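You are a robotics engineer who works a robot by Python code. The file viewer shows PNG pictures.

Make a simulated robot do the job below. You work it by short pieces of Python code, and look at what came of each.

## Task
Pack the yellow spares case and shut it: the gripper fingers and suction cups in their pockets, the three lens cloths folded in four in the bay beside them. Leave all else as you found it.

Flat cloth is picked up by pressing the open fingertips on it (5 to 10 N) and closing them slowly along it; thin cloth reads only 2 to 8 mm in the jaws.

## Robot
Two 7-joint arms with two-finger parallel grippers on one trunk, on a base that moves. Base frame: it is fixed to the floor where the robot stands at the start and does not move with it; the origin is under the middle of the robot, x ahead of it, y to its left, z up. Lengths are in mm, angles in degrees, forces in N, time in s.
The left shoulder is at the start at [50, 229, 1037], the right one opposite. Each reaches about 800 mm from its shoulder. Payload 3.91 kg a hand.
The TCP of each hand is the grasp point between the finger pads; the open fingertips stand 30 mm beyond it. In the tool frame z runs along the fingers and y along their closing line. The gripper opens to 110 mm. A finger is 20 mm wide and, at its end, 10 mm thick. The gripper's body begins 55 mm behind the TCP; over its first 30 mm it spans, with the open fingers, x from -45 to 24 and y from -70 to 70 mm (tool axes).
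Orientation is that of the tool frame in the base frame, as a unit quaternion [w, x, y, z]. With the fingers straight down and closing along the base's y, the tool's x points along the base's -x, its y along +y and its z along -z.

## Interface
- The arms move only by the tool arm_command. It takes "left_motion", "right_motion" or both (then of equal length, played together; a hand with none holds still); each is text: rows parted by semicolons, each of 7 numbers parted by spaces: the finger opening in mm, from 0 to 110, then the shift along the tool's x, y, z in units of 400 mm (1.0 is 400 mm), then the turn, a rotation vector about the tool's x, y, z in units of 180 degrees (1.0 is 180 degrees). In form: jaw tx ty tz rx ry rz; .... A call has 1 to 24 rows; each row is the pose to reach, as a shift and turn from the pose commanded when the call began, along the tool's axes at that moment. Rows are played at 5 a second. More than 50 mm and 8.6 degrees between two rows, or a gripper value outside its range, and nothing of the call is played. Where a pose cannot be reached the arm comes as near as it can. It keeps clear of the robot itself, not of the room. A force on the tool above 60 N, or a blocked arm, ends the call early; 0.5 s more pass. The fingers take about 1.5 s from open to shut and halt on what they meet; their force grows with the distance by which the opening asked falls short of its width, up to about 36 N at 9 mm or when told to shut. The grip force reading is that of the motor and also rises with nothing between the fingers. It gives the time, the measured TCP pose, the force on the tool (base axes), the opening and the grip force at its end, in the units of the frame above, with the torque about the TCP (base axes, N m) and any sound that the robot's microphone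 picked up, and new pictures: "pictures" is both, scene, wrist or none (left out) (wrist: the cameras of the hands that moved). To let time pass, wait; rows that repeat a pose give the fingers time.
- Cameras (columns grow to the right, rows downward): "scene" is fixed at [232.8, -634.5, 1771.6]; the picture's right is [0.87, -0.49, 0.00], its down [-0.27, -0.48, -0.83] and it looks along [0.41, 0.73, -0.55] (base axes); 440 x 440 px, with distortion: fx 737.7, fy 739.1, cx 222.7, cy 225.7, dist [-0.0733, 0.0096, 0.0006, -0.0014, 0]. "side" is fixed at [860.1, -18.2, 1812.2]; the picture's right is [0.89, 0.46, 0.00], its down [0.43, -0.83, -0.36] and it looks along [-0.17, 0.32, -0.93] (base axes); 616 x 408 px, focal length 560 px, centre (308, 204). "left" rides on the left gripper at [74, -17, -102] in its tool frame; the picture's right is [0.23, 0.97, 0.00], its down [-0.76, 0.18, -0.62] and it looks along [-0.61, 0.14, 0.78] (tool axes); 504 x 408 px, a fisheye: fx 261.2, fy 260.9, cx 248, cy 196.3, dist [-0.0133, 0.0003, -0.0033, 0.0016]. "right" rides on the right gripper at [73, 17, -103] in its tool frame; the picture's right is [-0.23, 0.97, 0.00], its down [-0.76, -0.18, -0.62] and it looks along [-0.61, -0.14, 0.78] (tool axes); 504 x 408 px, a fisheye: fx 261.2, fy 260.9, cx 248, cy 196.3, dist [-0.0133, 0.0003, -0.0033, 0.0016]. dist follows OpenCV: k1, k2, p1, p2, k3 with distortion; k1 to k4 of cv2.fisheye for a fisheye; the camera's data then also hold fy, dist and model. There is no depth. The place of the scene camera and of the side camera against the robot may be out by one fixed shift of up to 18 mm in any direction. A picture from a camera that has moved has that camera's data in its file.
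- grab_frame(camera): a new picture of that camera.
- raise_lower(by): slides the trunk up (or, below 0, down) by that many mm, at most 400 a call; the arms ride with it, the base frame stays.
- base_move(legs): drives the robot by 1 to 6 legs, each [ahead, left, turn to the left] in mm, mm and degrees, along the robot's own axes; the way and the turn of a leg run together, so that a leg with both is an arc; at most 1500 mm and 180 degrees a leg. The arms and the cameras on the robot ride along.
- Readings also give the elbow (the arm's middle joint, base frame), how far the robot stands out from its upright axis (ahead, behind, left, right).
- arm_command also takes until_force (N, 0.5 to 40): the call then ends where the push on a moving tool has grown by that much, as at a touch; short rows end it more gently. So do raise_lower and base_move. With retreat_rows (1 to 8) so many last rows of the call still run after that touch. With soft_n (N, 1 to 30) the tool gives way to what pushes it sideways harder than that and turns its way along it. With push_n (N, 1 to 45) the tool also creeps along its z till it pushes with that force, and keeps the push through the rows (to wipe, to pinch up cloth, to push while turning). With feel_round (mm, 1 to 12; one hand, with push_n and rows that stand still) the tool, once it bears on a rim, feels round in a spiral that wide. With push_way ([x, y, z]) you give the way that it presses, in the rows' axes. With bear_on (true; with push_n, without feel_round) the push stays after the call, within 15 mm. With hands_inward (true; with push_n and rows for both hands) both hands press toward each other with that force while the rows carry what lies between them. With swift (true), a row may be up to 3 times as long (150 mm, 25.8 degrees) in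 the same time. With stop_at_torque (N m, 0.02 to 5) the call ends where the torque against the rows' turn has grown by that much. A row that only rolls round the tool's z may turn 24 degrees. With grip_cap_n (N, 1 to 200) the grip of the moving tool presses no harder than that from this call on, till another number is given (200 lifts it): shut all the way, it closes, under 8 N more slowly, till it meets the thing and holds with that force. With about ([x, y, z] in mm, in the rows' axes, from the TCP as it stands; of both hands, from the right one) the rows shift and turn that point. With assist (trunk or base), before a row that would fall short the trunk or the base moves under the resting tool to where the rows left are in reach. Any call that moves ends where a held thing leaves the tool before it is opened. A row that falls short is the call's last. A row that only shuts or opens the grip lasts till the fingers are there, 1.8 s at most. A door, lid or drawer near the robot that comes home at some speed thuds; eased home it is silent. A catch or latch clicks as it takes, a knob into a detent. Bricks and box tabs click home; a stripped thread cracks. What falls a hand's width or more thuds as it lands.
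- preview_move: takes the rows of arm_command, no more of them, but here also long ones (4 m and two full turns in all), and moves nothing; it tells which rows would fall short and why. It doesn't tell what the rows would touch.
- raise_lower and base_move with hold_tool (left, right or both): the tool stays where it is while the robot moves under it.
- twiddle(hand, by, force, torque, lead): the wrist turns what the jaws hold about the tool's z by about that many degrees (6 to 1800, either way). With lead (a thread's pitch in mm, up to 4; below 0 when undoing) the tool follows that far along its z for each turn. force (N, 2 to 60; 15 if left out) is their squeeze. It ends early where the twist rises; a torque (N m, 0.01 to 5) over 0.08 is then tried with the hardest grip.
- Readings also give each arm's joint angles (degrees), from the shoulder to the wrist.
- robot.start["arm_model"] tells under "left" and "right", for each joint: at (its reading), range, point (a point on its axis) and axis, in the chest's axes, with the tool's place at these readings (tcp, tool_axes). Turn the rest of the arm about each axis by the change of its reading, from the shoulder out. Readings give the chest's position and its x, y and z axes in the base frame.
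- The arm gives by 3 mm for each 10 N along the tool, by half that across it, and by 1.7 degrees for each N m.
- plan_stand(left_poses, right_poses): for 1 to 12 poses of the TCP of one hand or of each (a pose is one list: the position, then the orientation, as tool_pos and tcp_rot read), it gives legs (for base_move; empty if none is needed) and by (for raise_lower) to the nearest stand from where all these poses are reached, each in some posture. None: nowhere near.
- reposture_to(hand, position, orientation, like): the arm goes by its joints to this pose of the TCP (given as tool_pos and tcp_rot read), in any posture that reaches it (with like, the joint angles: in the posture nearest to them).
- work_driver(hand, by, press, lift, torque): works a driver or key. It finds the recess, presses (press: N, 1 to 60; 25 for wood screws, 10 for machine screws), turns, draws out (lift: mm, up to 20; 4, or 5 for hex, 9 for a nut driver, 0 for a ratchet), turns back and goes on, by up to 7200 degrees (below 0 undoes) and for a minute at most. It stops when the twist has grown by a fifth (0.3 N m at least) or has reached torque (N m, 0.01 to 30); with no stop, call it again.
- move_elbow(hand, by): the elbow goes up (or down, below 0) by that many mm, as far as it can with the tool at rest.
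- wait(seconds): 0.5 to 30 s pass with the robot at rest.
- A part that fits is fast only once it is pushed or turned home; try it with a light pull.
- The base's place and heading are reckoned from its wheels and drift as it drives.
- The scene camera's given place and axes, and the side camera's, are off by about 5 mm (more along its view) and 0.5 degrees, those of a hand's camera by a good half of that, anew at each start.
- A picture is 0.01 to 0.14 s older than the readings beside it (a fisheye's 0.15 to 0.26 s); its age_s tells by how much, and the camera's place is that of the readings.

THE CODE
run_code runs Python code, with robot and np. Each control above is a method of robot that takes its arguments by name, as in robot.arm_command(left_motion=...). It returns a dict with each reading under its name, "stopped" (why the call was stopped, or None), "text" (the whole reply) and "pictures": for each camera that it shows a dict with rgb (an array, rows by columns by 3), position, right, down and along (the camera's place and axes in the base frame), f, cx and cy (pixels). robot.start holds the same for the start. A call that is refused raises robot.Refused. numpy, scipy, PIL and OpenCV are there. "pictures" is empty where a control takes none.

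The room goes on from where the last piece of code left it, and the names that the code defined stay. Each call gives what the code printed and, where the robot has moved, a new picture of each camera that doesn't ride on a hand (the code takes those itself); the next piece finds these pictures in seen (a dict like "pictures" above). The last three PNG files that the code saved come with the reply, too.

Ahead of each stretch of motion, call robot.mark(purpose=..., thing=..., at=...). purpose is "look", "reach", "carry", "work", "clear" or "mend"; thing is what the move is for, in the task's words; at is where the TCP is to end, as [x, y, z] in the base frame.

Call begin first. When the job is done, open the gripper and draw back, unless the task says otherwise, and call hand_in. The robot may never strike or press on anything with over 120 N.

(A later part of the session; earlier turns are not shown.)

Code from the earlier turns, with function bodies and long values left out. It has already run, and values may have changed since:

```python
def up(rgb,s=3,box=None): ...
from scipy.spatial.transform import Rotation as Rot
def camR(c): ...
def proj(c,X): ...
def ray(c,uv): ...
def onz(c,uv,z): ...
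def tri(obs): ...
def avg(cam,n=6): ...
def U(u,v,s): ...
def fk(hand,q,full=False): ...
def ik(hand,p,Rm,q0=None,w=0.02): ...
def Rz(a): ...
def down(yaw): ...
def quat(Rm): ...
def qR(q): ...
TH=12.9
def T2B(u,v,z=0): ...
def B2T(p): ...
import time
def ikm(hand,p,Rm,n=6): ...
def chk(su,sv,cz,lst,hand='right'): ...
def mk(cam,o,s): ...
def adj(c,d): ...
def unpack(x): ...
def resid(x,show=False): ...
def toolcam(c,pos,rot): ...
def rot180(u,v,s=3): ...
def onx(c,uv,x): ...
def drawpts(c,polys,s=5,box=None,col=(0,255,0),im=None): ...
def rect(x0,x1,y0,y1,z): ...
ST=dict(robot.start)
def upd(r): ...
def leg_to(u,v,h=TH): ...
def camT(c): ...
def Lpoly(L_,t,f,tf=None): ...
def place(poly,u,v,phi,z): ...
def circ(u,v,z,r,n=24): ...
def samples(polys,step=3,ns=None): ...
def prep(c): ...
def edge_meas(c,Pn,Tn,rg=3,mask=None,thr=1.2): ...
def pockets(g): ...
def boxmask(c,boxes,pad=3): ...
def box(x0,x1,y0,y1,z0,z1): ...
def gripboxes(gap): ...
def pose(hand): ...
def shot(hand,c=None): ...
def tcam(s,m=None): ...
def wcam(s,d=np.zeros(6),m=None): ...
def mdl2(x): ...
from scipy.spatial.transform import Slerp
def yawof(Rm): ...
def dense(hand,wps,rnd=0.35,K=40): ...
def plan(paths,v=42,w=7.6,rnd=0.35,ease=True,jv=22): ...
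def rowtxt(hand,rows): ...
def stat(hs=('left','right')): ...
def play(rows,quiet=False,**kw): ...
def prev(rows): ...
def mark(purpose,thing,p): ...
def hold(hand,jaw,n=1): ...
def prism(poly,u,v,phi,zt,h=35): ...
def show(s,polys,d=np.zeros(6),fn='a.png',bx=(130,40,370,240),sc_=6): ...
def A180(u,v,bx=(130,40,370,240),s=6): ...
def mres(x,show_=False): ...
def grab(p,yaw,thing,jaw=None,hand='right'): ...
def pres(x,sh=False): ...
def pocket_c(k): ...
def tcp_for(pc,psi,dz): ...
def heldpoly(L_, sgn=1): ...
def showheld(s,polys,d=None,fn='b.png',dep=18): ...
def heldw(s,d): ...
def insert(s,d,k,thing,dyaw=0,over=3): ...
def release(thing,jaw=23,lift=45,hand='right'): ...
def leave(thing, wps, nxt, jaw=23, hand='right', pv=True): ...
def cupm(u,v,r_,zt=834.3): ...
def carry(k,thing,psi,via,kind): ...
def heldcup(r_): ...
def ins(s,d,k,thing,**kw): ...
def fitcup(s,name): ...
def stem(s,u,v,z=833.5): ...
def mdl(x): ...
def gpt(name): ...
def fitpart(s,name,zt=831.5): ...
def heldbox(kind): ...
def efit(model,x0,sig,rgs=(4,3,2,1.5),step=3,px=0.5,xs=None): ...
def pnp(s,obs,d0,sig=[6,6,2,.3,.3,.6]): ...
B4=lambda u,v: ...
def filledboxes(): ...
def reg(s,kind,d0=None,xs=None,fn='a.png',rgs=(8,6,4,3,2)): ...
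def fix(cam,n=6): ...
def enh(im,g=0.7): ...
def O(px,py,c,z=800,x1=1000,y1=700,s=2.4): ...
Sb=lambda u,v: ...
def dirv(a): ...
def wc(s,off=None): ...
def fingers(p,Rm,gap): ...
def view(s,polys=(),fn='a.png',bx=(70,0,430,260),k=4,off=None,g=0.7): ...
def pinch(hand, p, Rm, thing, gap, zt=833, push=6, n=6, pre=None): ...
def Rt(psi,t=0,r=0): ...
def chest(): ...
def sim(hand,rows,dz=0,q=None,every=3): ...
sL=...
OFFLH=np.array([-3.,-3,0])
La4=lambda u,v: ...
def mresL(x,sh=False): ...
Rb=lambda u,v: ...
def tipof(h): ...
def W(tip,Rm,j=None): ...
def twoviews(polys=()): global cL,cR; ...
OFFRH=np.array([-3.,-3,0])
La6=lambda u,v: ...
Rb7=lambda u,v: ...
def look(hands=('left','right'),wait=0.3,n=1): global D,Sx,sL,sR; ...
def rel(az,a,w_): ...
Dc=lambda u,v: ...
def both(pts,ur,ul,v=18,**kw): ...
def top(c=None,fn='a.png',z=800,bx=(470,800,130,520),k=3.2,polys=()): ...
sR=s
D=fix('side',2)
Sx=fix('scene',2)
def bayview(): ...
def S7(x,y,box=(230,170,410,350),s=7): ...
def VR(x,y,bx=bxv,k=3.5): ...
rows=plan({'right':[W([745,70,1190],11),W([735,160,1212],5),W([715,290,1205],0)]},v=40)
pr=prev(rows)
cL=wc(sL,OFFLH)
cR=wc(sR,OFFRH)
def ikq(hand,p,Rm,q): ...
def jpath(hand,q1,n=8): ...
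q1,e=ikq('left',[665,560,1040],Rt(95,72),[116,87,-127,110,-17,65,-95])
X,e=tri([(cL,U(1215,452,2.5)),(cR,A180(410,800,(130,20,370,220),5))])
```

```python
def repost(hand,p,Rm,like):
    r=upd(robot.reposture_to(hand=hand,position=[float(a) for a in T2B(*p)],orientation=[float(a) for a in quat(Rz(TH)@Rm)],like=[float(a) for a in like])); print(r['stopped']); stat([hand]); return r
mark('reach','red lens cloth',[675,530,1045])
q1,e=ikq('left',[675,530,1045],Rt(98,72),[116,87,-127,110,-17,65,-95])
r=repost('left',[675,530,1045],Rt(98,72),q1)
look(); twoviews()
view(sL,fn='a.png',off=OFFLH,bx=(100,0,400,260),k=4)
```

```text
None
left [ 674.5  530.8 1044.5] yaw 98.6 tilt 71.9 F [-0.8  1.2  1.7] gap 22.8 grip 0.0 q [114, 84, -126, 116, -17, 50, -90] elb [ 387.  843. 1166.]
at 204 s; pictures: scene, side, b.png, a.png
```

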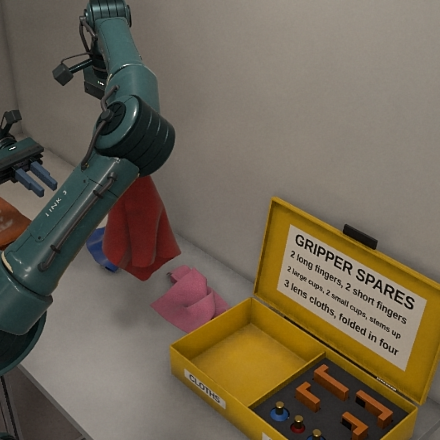

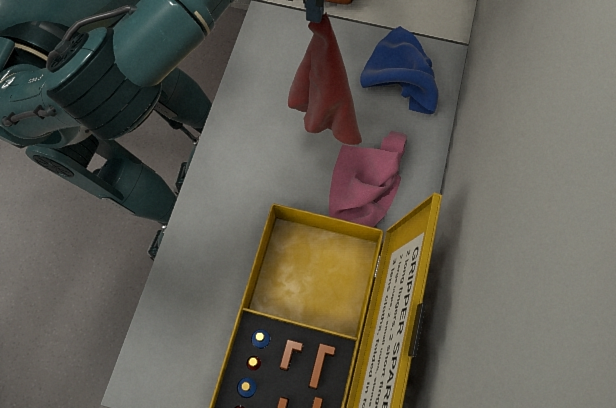

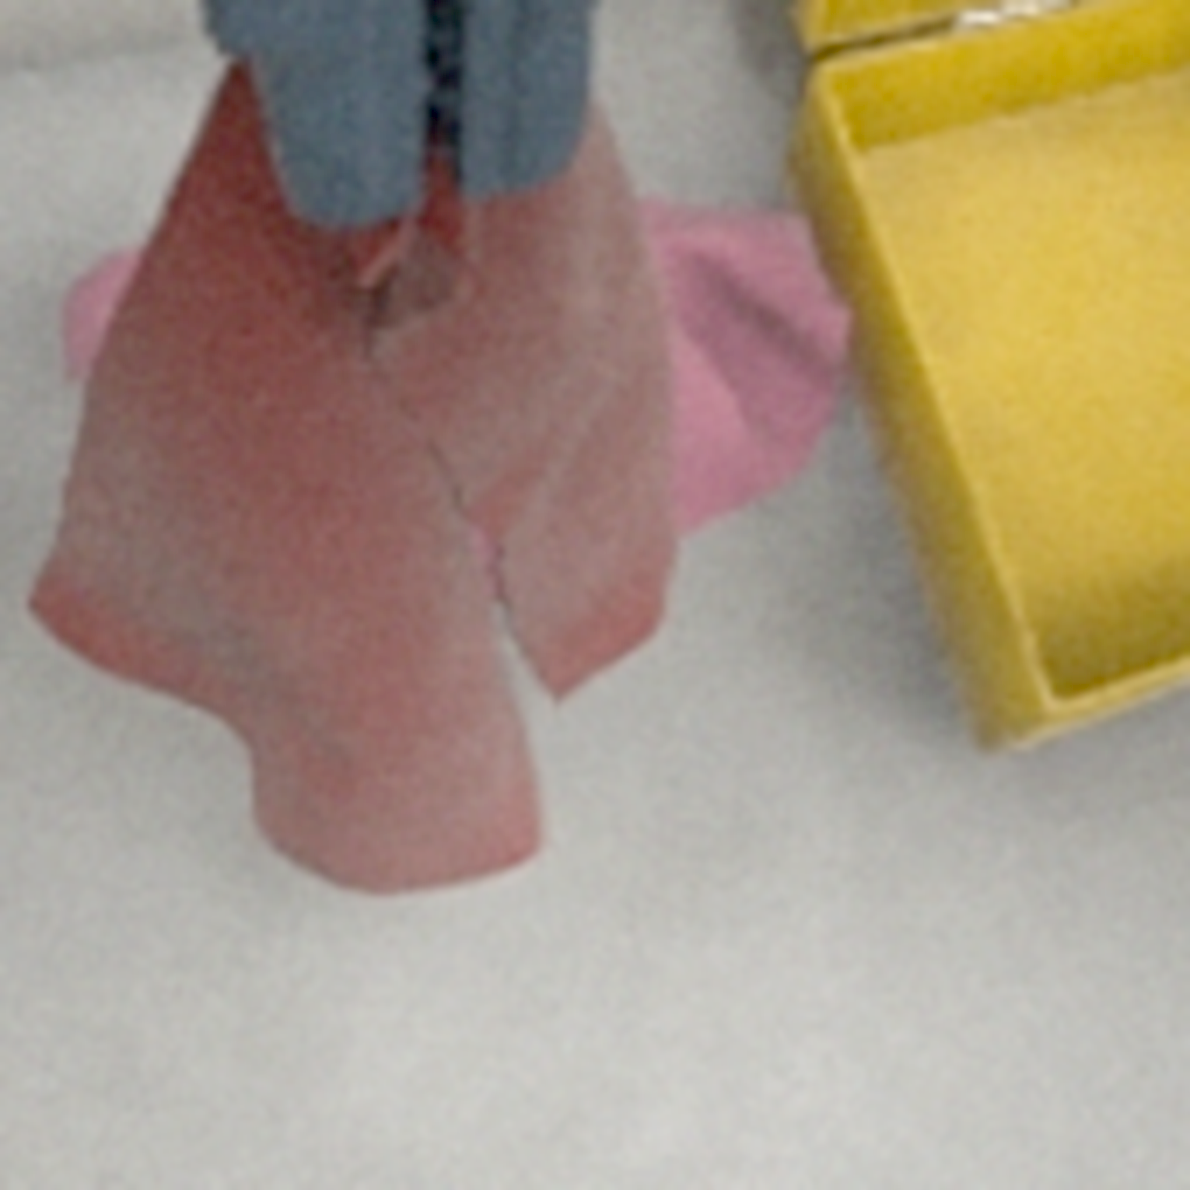

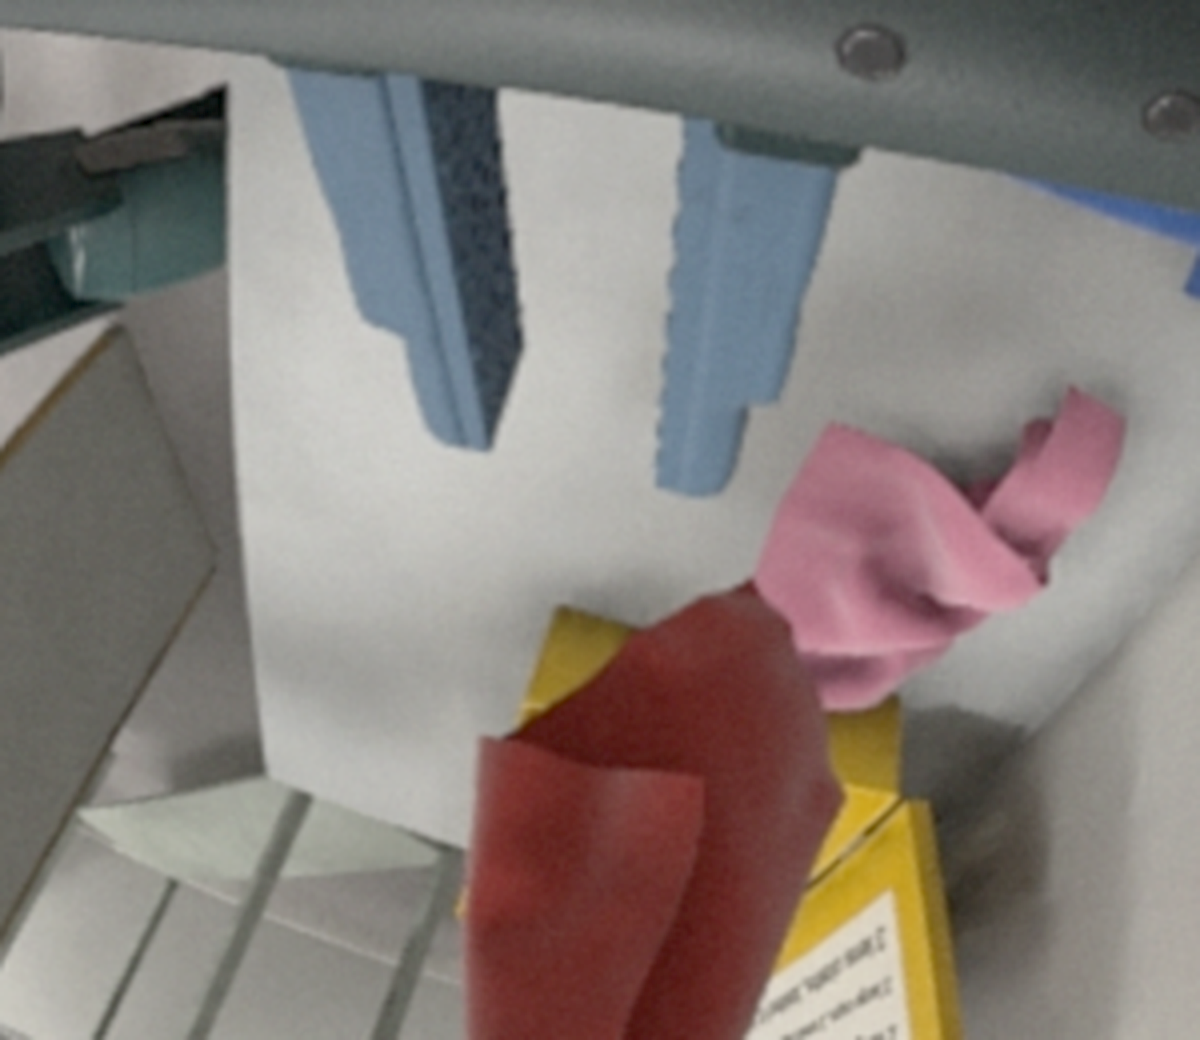

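```python
look(wait=1.0); twoviews()
enh(up(sL['tc']['rgb'],8,(180,0,340,140)),0.55).save('a.png')
enh(up(D['rgb'],6,(250,0,420,170)),0.6).save('c.png')
```

```text
at 204 s; pictures: b.png, a.png, c.png
```

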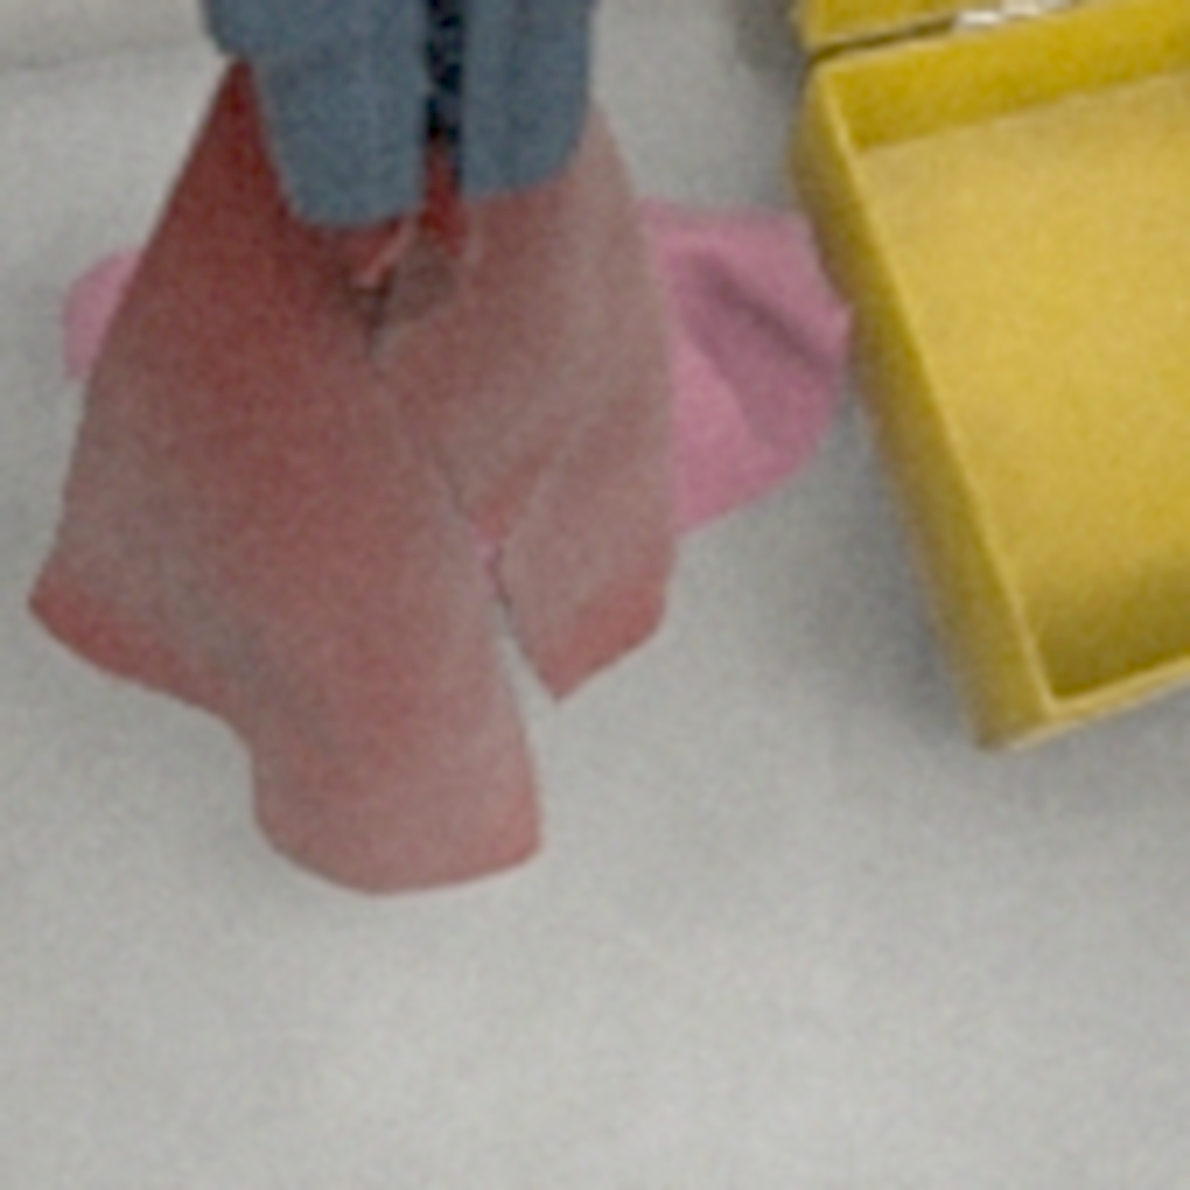

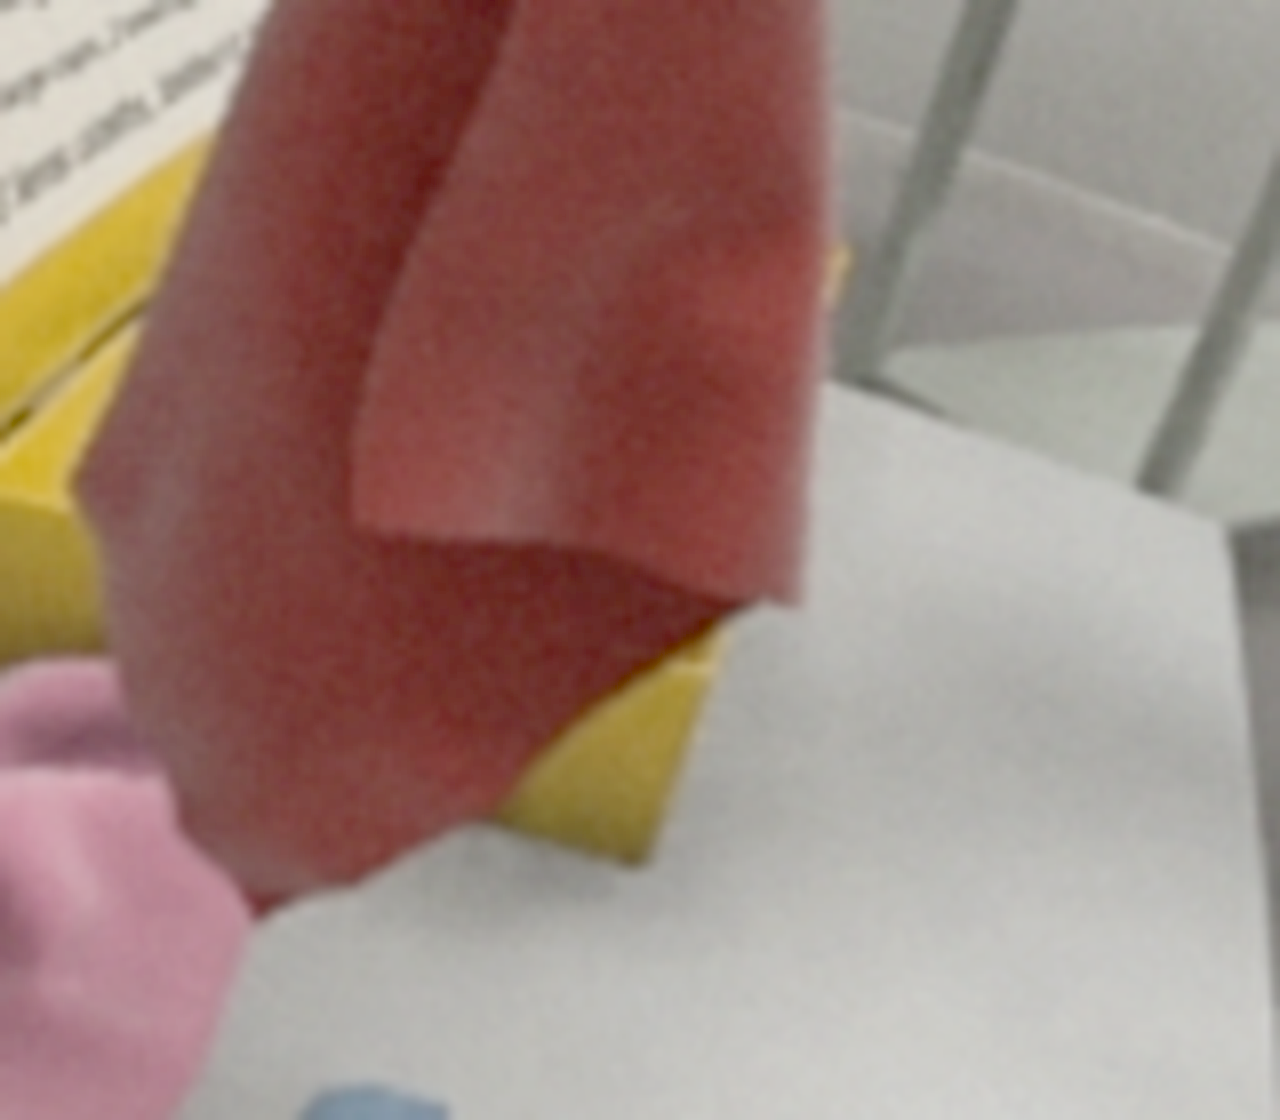

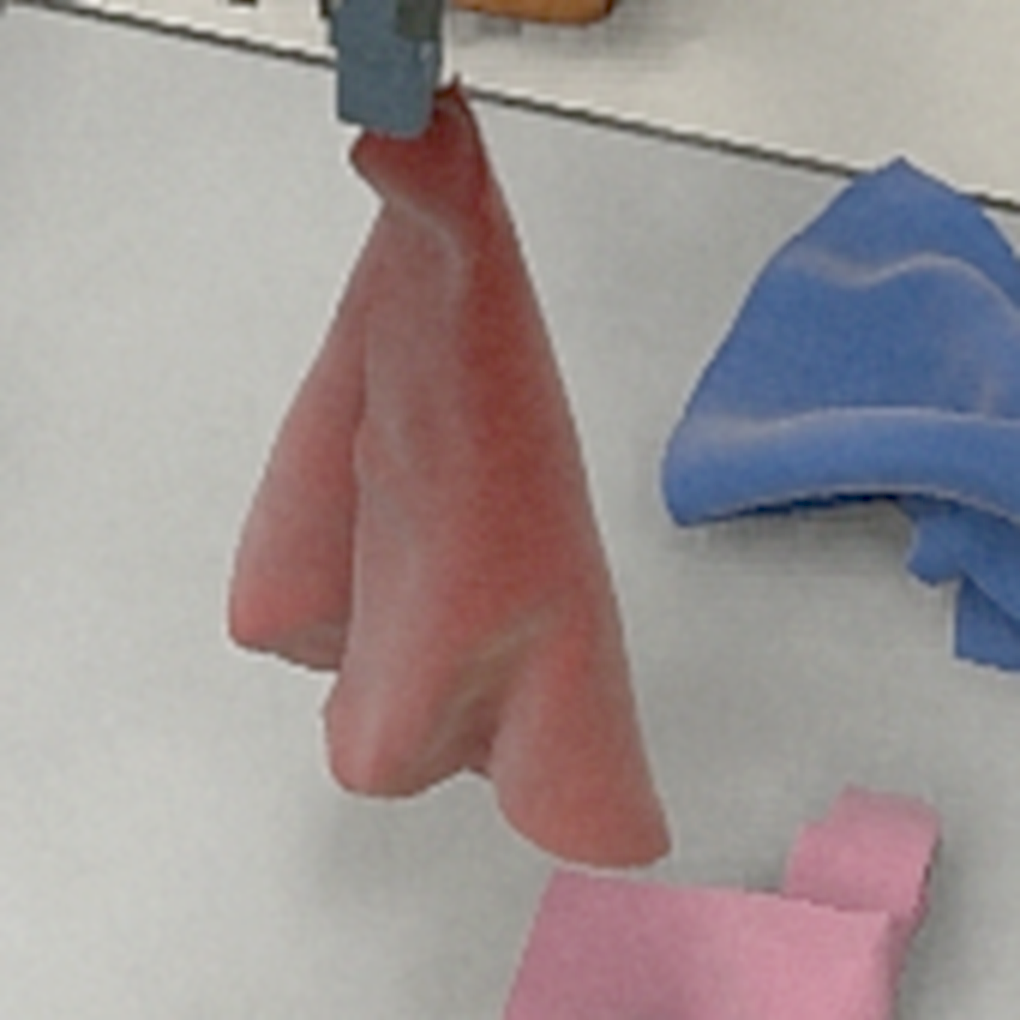

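```python
def L8(x,y,bx=(180,0,340,140),s=8): return U(x,y,s)+np.array(bx[:2])
X,e=tri([(cL,L8(356,527)),(cR,Rb7(28,604))]); print('corner',X.round(1),e); XC=X
# lower edge of the flap: match by epipolar search
def match(ca,pa,cb,polyb,n=200):
    best=None; pb=np.array(polyb,float); t=np.linspace(0,len(pb)-1,n)
    for a in t:
        q=np.array([np.interp(a,range(len(pb)),pb[:,k]) for k in range(2)]); X,e=tri([(ca,pa),(cb,q)]); er=np.abs(e).sum()
        if best is None or er<best[0]: best=(er,X,a)
    return best[1].round(0),round(best[0],1),round(best[2],2)
polyR=[Rb7(*p) for p in [(28,604),(90,665),(180,700),(240,735),(255,815),(310,875),(390,893),(480,878),(540,850)]]
for p in [(450,540),(580,550),(680,580),(802,605)]: print(p,match(cL,L8(*p),cR,polyR))
polyR2=[Rb7(*p) for p in [(28,604),(58,545),(70,470),(88,370),(135,260),(235,62)]]
for p in [(360,400),(400,270),(460,130),(520,5)]: print(p,match(cL,L8(*p),cR,polyR2))
for pr_ in [(557,698),(540,850)]: print(pr_,[onz(cR,Rb7(*pr_),z).round() for z in (1000,960)])
print(tipof('right'))
```

```text
corner [ 731.4  355.7 1008.6] [[-1.3, -0.7], [-0.3, -1.2]]
(450, 540) (array([ 719.,  344., 1004.]), np.float64(0.2), np.float64(1.21))
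(580, 550) (array([703., 323., 997.]), np.float64(0.0), np.float64(3.1))
(680, 580) (array([687., 323., 996.]), np.float64(0.0), np.float64(4.1))
(802, 605) (array([669., 304., 989.]), np.float64(1.6), np.float64(5.99))
(360, 400) (array([ 734.,  350., 1024.]), np.float64(0.0), np.float64(0.53))
(400, 270) (array([ 733.,  344., 1042.]), np.float64(0.0), np.float64(1.03))
(460, 130) (array([ 730.,  340., 1063.]), np.float64(0.2), np.float64(1.31))
(520, 5) (array([ 727.,  336., 1081.]), np.float64(0.0), np.float64(1.58))
(557, 698) [array([ 698.,  266., 1000.]), array([705., 262., 960.])]
(540, 850) [array([ 671.,  276., 1000.]), array([674., 273., 960.])]
[ 715.97849381  290.05236723 1204.70029982]
at 204 s; pictures: none, as the robot has not moved
```

```python
mark('reach','red lens cloth',[683,420,1040])
RL=Rt(88,74)
rows=plan({'right':[W([716,290,1205],42)],'left':[W([684,392,1033],RL,22)]},v=25,w=5)
pr=prev(rows)
if 'every row' in pr['text']:
    r=play(rows); look(wait=1.5); twoviews()
    enh(up(sL['tc']['rgb'],6,(160,0,360,200)),0.55).save('a.png'); enh(up(D['rgb'],6,(230,0,400,170)),0.6).save('c.png')
```

```text
preview 10 rows: every row is in reach
  >> ["left joints allow a turn about the tool's z of: [90.0, -290.0]", "right joints allow a turn about the tool's z of: [360.0, -20.0]"]
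right [ 716.3  290.2 1235.2] yaw 41.8 tilt 0.1 F [-0.3 -0.  -0.8] gap 1.7 grip 34.7 q [127, 12, -93, 76, -56, 104, -155] elb [ 587.   31. 1343.]
left [ 685.5  419.6 1041.8] yaw 88.4 tilt 74.2 F [-0.9  1.   1.5] gap 22.8 grip 0.1 q [103, 64, -118, 115, -6, 41, -98] elb [ 490.  807. 1183.]
at 207 s; pictures: scene, side, b.png, a.png, c.png
```

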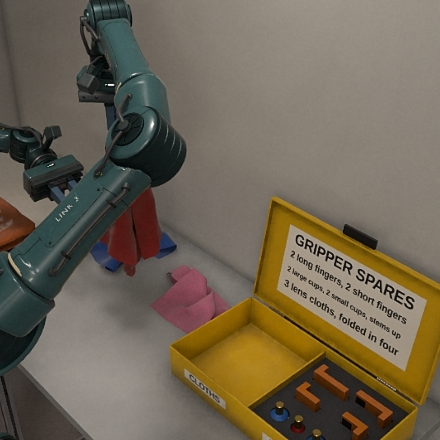

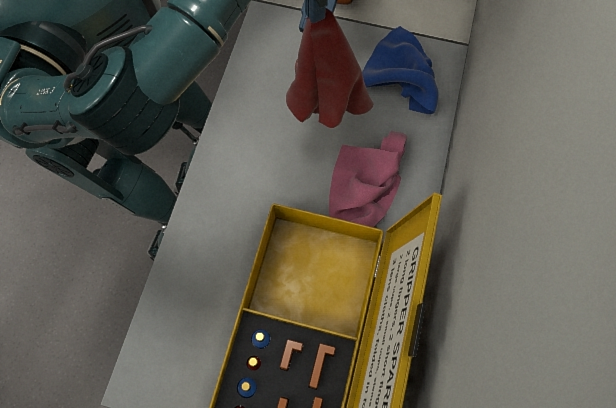

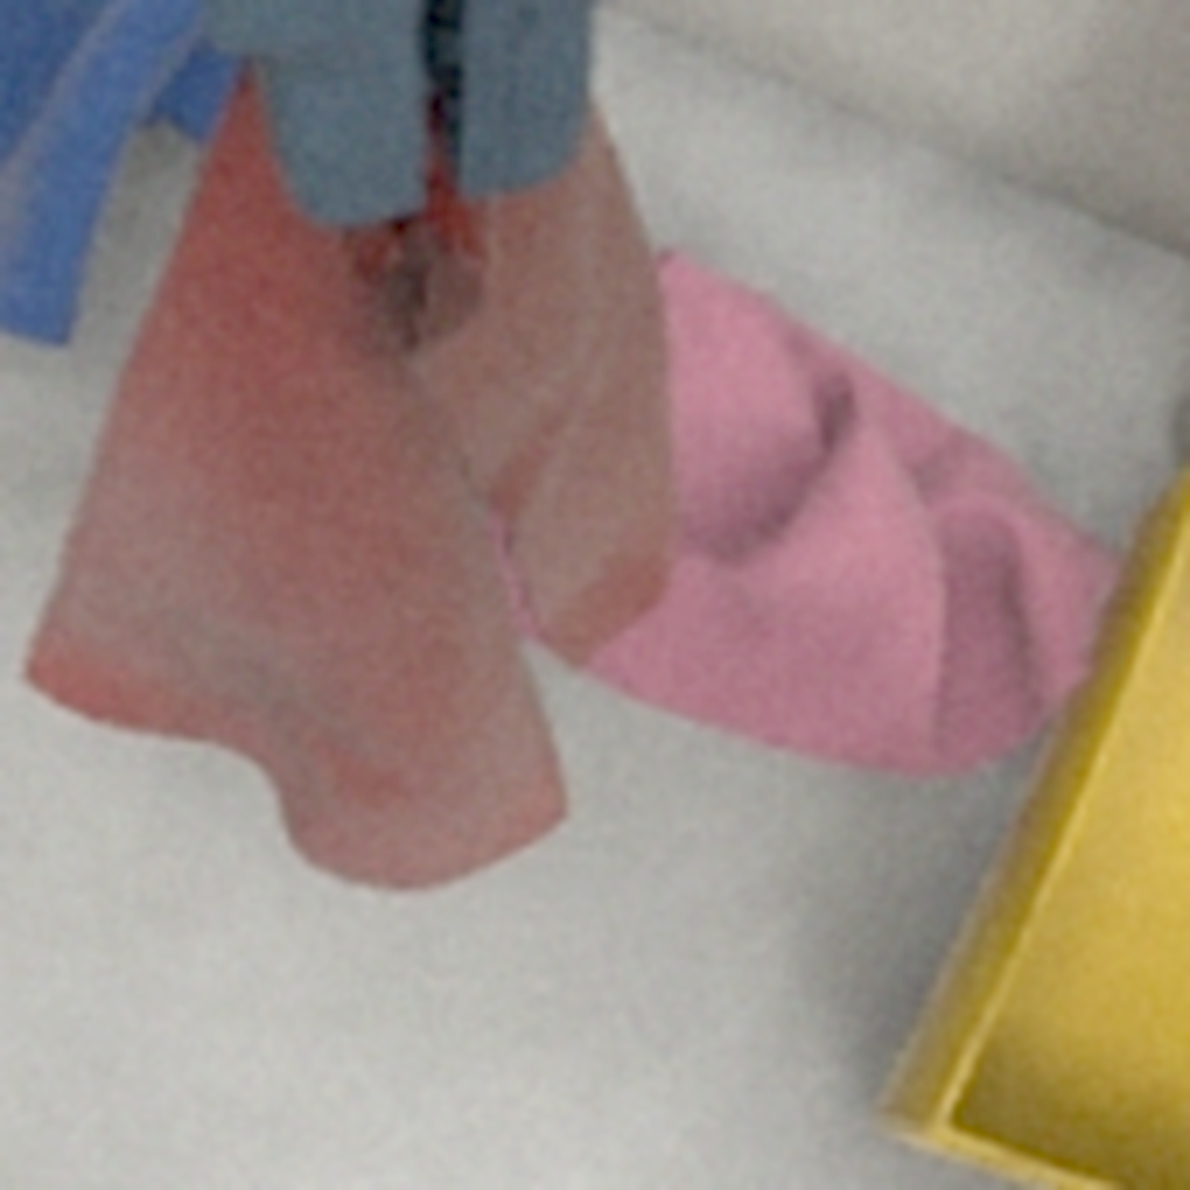

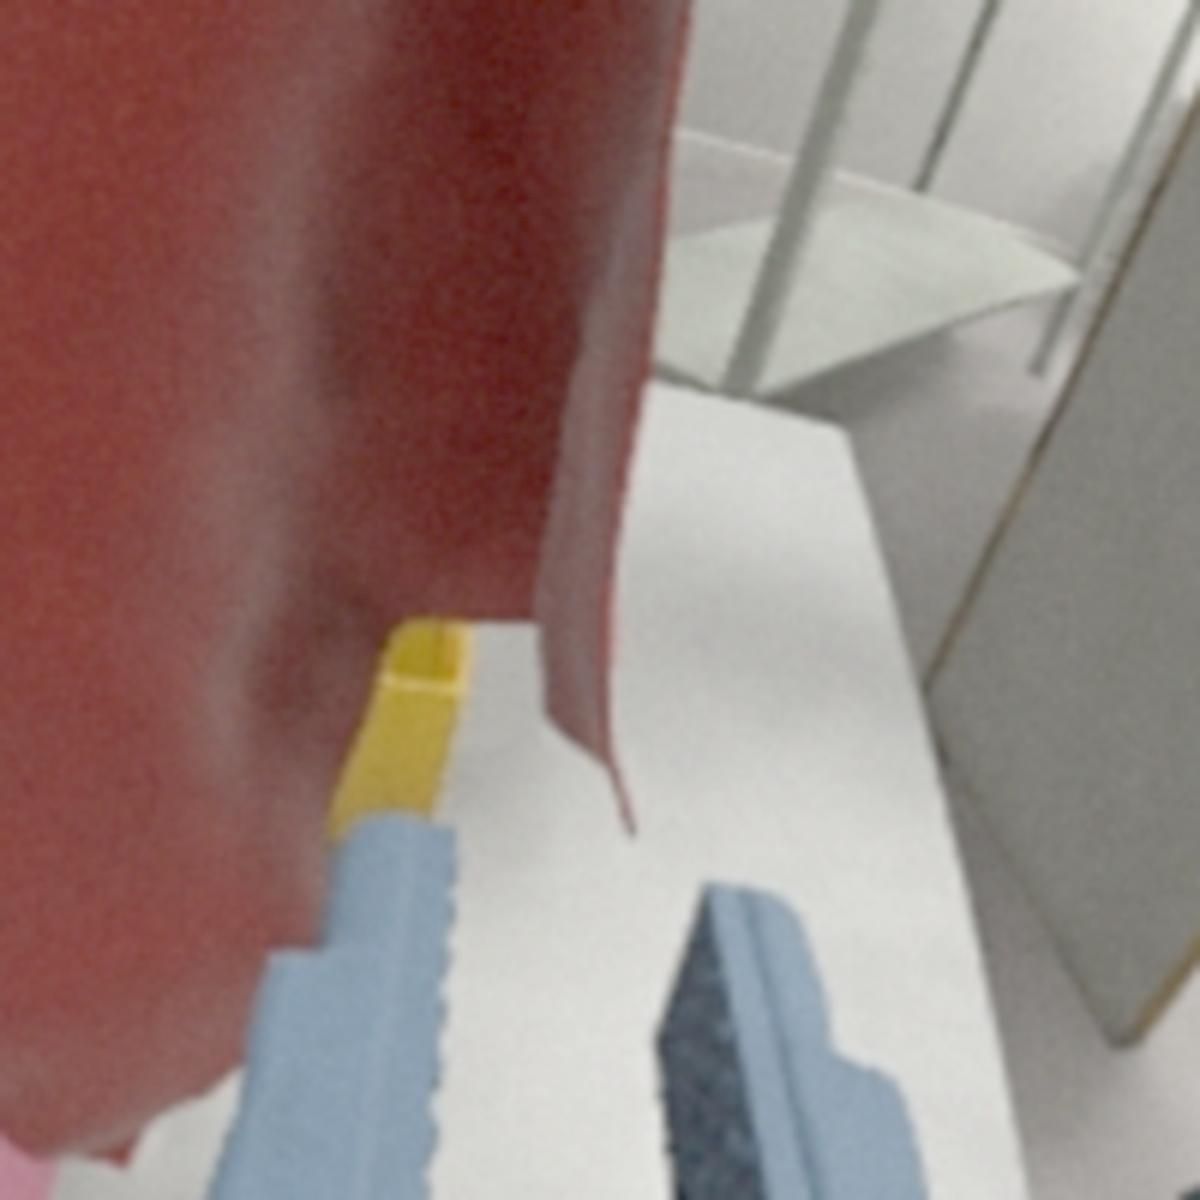

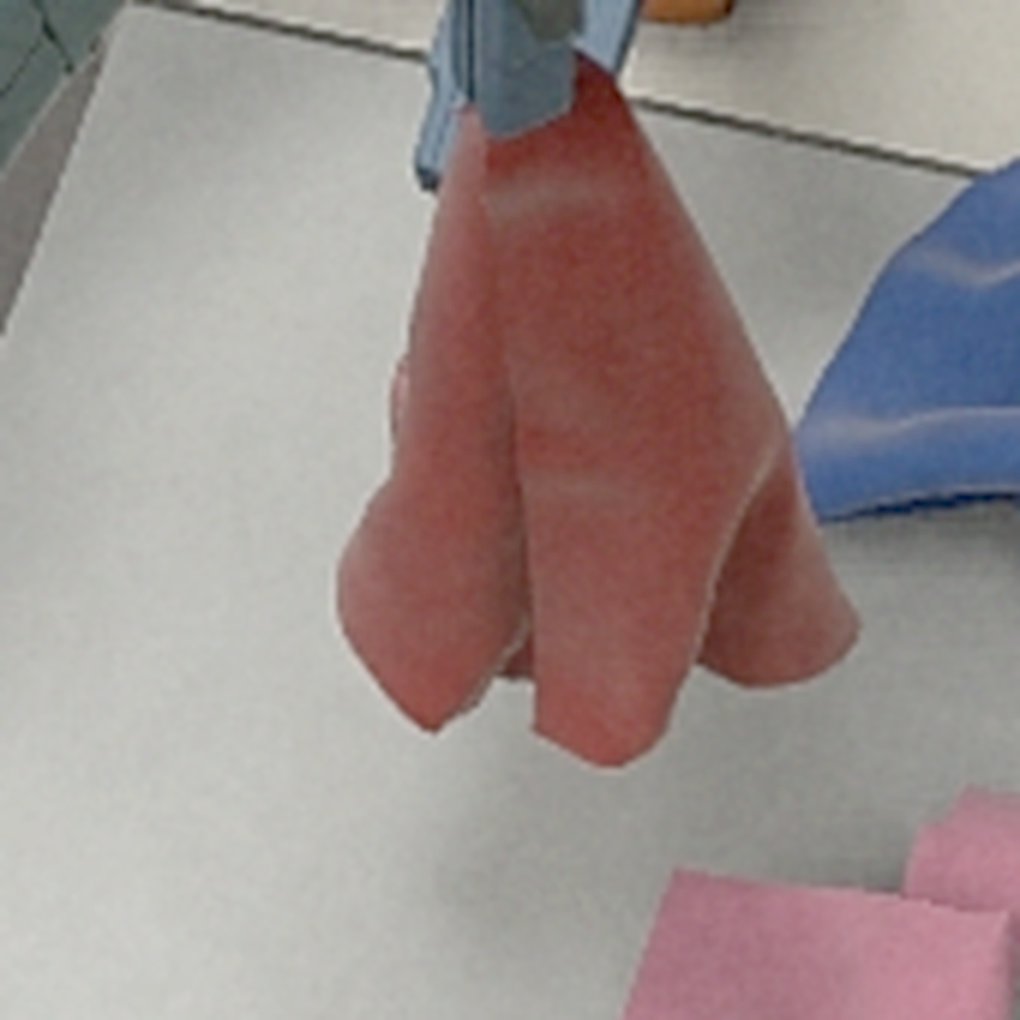

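```python
def L6(x,y,bx=(160,0,360,200),s=6): return U(x,y,s)+np.array(bx[:2])
X,e=tri([(cL,L6(634,836)),(cR,Rb7(24,677))]); print('corner',X.round(1),e); XC=X
polyR=[Rb7(*p) for p in [(24,677),(100,722),(220,745),(270,780),(295,850),(390,888),(480,865),(567,815)]]
for p in [(608,765),(548,715)]: print(p,match(cL,L6(*p),cR,polyR))
polyR2=[Rb7(*p) for p in [(24,677),(55,590),(85,480),(125,365),(175,240),(243,65)]]
for p in [(612,620),(650,380),(675,150)]: print(p,match(cL,L6(*p),cR,polyR2))
print(tipof('left')+OFFLH)
```

```text
corner [ 668.8  345.7 1013. ] [[-1.8, -0.6], [0.8, -0.7]]
(608, 765) (array([ 670.,  332., 1012.]), np.float64(0.0), np.float64(0.88))
(548, 715) (array([675., 298., 993.]), np.float64(0.0), np.float64(3.34))
(612, 620) (array([ 677.,  340., 1040.]), np.float64(0.1), np.float64(0.55))
(650, 380) (array([ 680.,  332., 1068.]), np.float64(0.3), np.float64(0.93))
(675, 150) (array([ 684.,  326., 1094.]), np.float64(0.0), np.float64(1.38))
[ 681.50677879  387.712222   1033.61680207]
at 207 s; pictures: none, as the robot has not moved
```

```python
mark('reach','red lens cloth',[677,345,1026])
RL=Rt(90,75)
rows=plan({'left':[W([676,362,1030],RL,28),W([677,317,1018],RL,28)]},v=22,rnd=0.3)
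r=play(rows); look(wait=0.5); twoviews()
enh(up(sL['tc']['rgb'],6,(160,40,360,240)),0.55).save('a.png'); enh(up(D['rgb'],6,(230,0,400,170)),0.6).save('c.png')
```

```text
>> ["left joints allow a turn about the tool's z of: [120.0, -310.0]"]
left [ 676.8  346.8 1026.2] yaw 88.8 tilt 74.7 F [-0.8  1.1  1.6] gap 27.8 grip 0.0 q [96, 54, -114, 118, -4, 25, -100] elb [ 535.  778. 1171.]
at 209 s; pictures: scene, side, b.png, a.png, c.png
```

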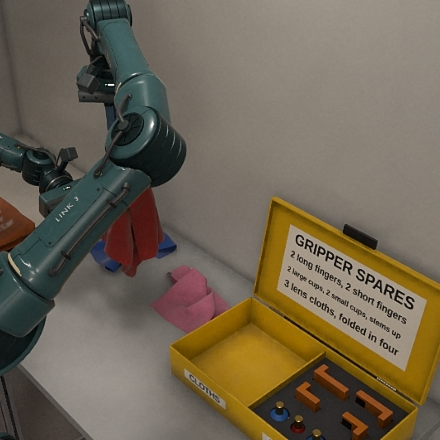

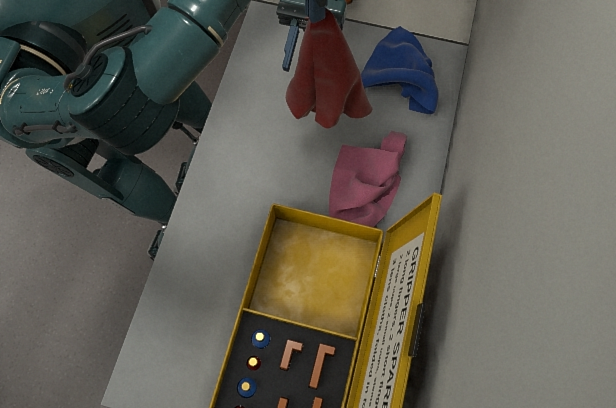

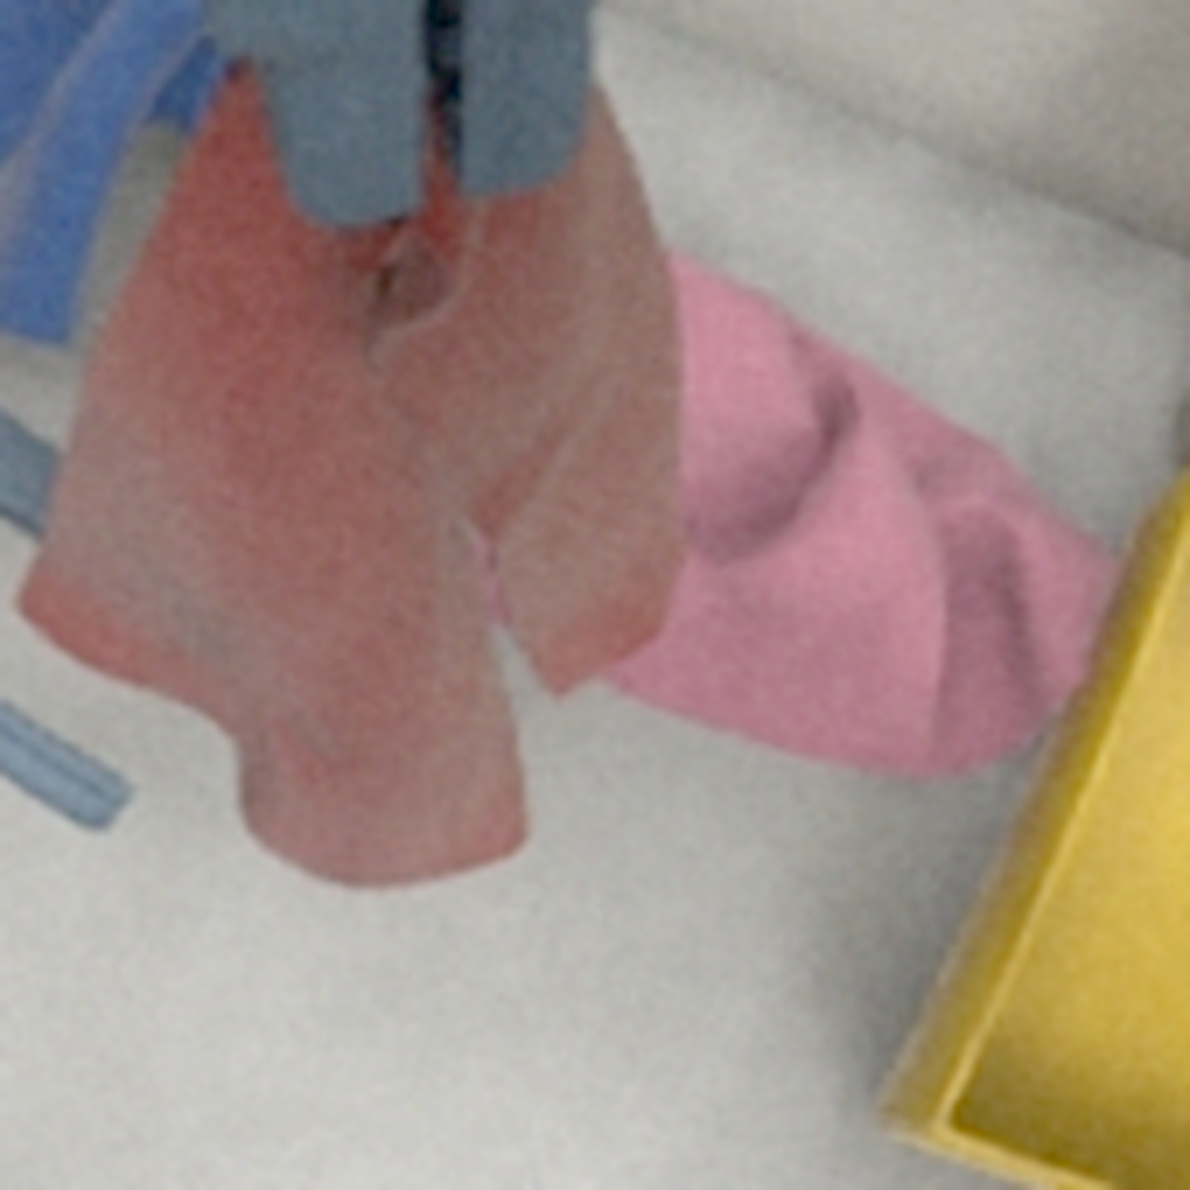

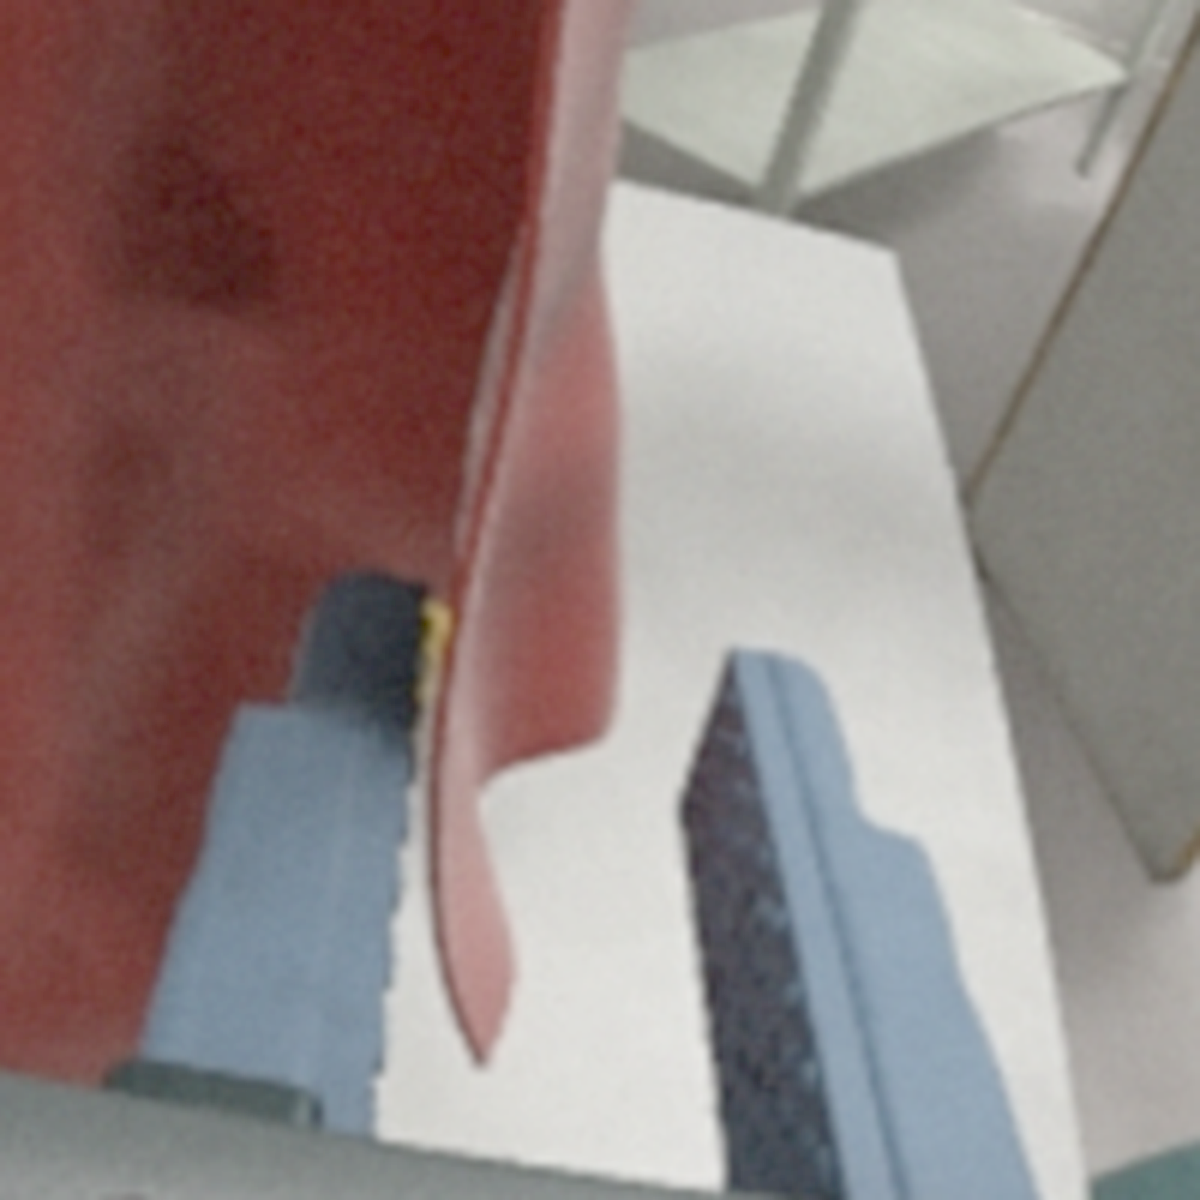

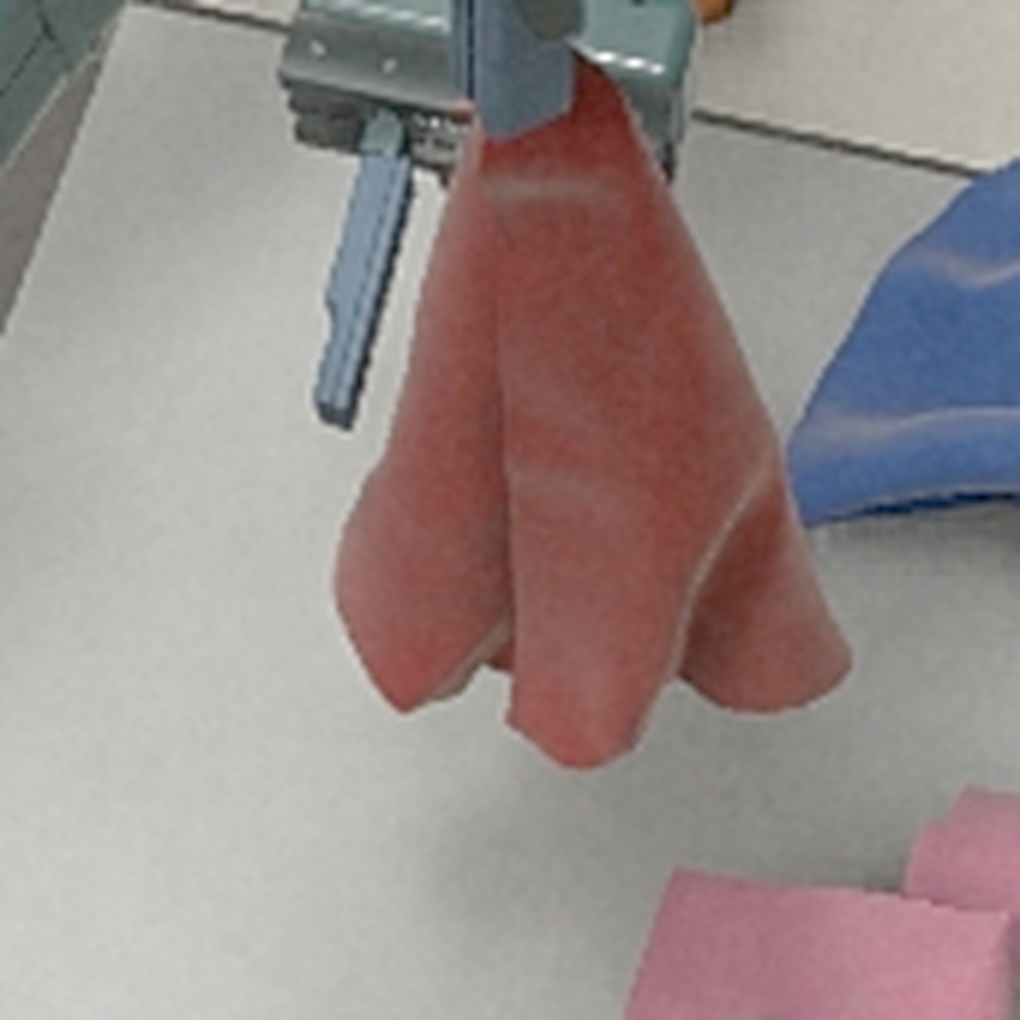

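```python
p,Rm=pose('left'); mark('work','red lens cloth',p)
r=play({'left':[(p,Rm,j) for j in (18,8,0,0)]}); time.sleep(.3); sL=shot('left')
enh(up(sL['tc']['rgb'],6,(160,40,360,240)),0.55).save('a.png')
def level(tR,L1,psiR,psiL,az1=90,n=5,tiltR=0):
    # right tip goes to tR; left tip swings round it from where it is to level at distance L1
    r0=tipof('right'); l0=tipof('left'); d=l0-r0; L0=np.linalg.norm(d); az0=np.degrees(np.arctan2(d[1],d[0])); a0=np.degrees(np.arccos(-d[2]/L0))
    RL0=pose('left')[1]; sl=Slerp([0,1],Rot.from_matrix([RL0,Rt(psiL,0)])); wr=[];wl=[]
    for s in np.linspace(0,1,n+1)[1:]:
        r_=r0+(np.array(tR)-r0)*s; h0=rel(az0,a0,1); h1=rel(az1,90,1); om=np.arccos(h0@h1); h=(np.sin((1-s)*om)*h0+np.sin(s*om)*h1)/np.sin(om)
        wr.append(W(r_,Rt(psiR[0]+(psiR[1]-psiR[0])*s,tiltR*s))); wl.append(W(r_+h*(L0+(L1-L0)*s**2),sl(s).as_matrix()))
    return {'right':wr,'left':wl}
wp=level([645,372,1075],203,(42,40),90)
rows=plan(wp,v=24,w=6); pr=prev(rows); sim('right',rows['right'],every=5); sim('left',rows['left'],every=5)
```

```text
>> ["left joints allow a turn about the tool's z of: [120.0, -310.0]"]
left [ 676.8  347.  1026. ] yaw 88.9 tilt 74.7 F [-0.7  1.   1.5] gap 1.9 grip 23.3 q [96, 54, -114, 118, -4, 25, -100] elb [ 535.  778. 1171.]
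preview 14 rows: every row is in reach
   [ 714.  293. 1231.] 0 [127, 12, -93, 77, -55, 103, -154] elb [ 587.   32. 1342.]
   [ 687.  324. 1182.] 0 [125, 11, -94, 86, -56, 95, -146] elb [ 596.   40. 1332.]
   [ 659.  356. 1131.] 0 [122, 7, -96, 92, -58, 88, -138] elb [ 605.   60. 1321.]
   [ 645.  372. 1105.] 0 [121, 4, -97, 94, -59, 84, -134] elb [ 609.   74. 1315.]
   [ 675.  359. 1025.] 0 [100, 56, -117, 119, -6, 26, -97] elb [ 528.  782. 1183.]
   [ 657.  473. 1032.] 0 [139, 63, -145, 123, -36, 44, -66] elb [ 454.  806. 1261.]
   [ 648.  554. 1076.] 0 [154, 61, -145, 122, -54, 71, -48] elb [ 425.  801. 1297.]
   [ 645.  575. 1105.] 0 [159, 53, -145, 121, -56, 80, -44] elb [ 425.  776. 1335.]
at 210 s; pictures: scene, side, a.png
```

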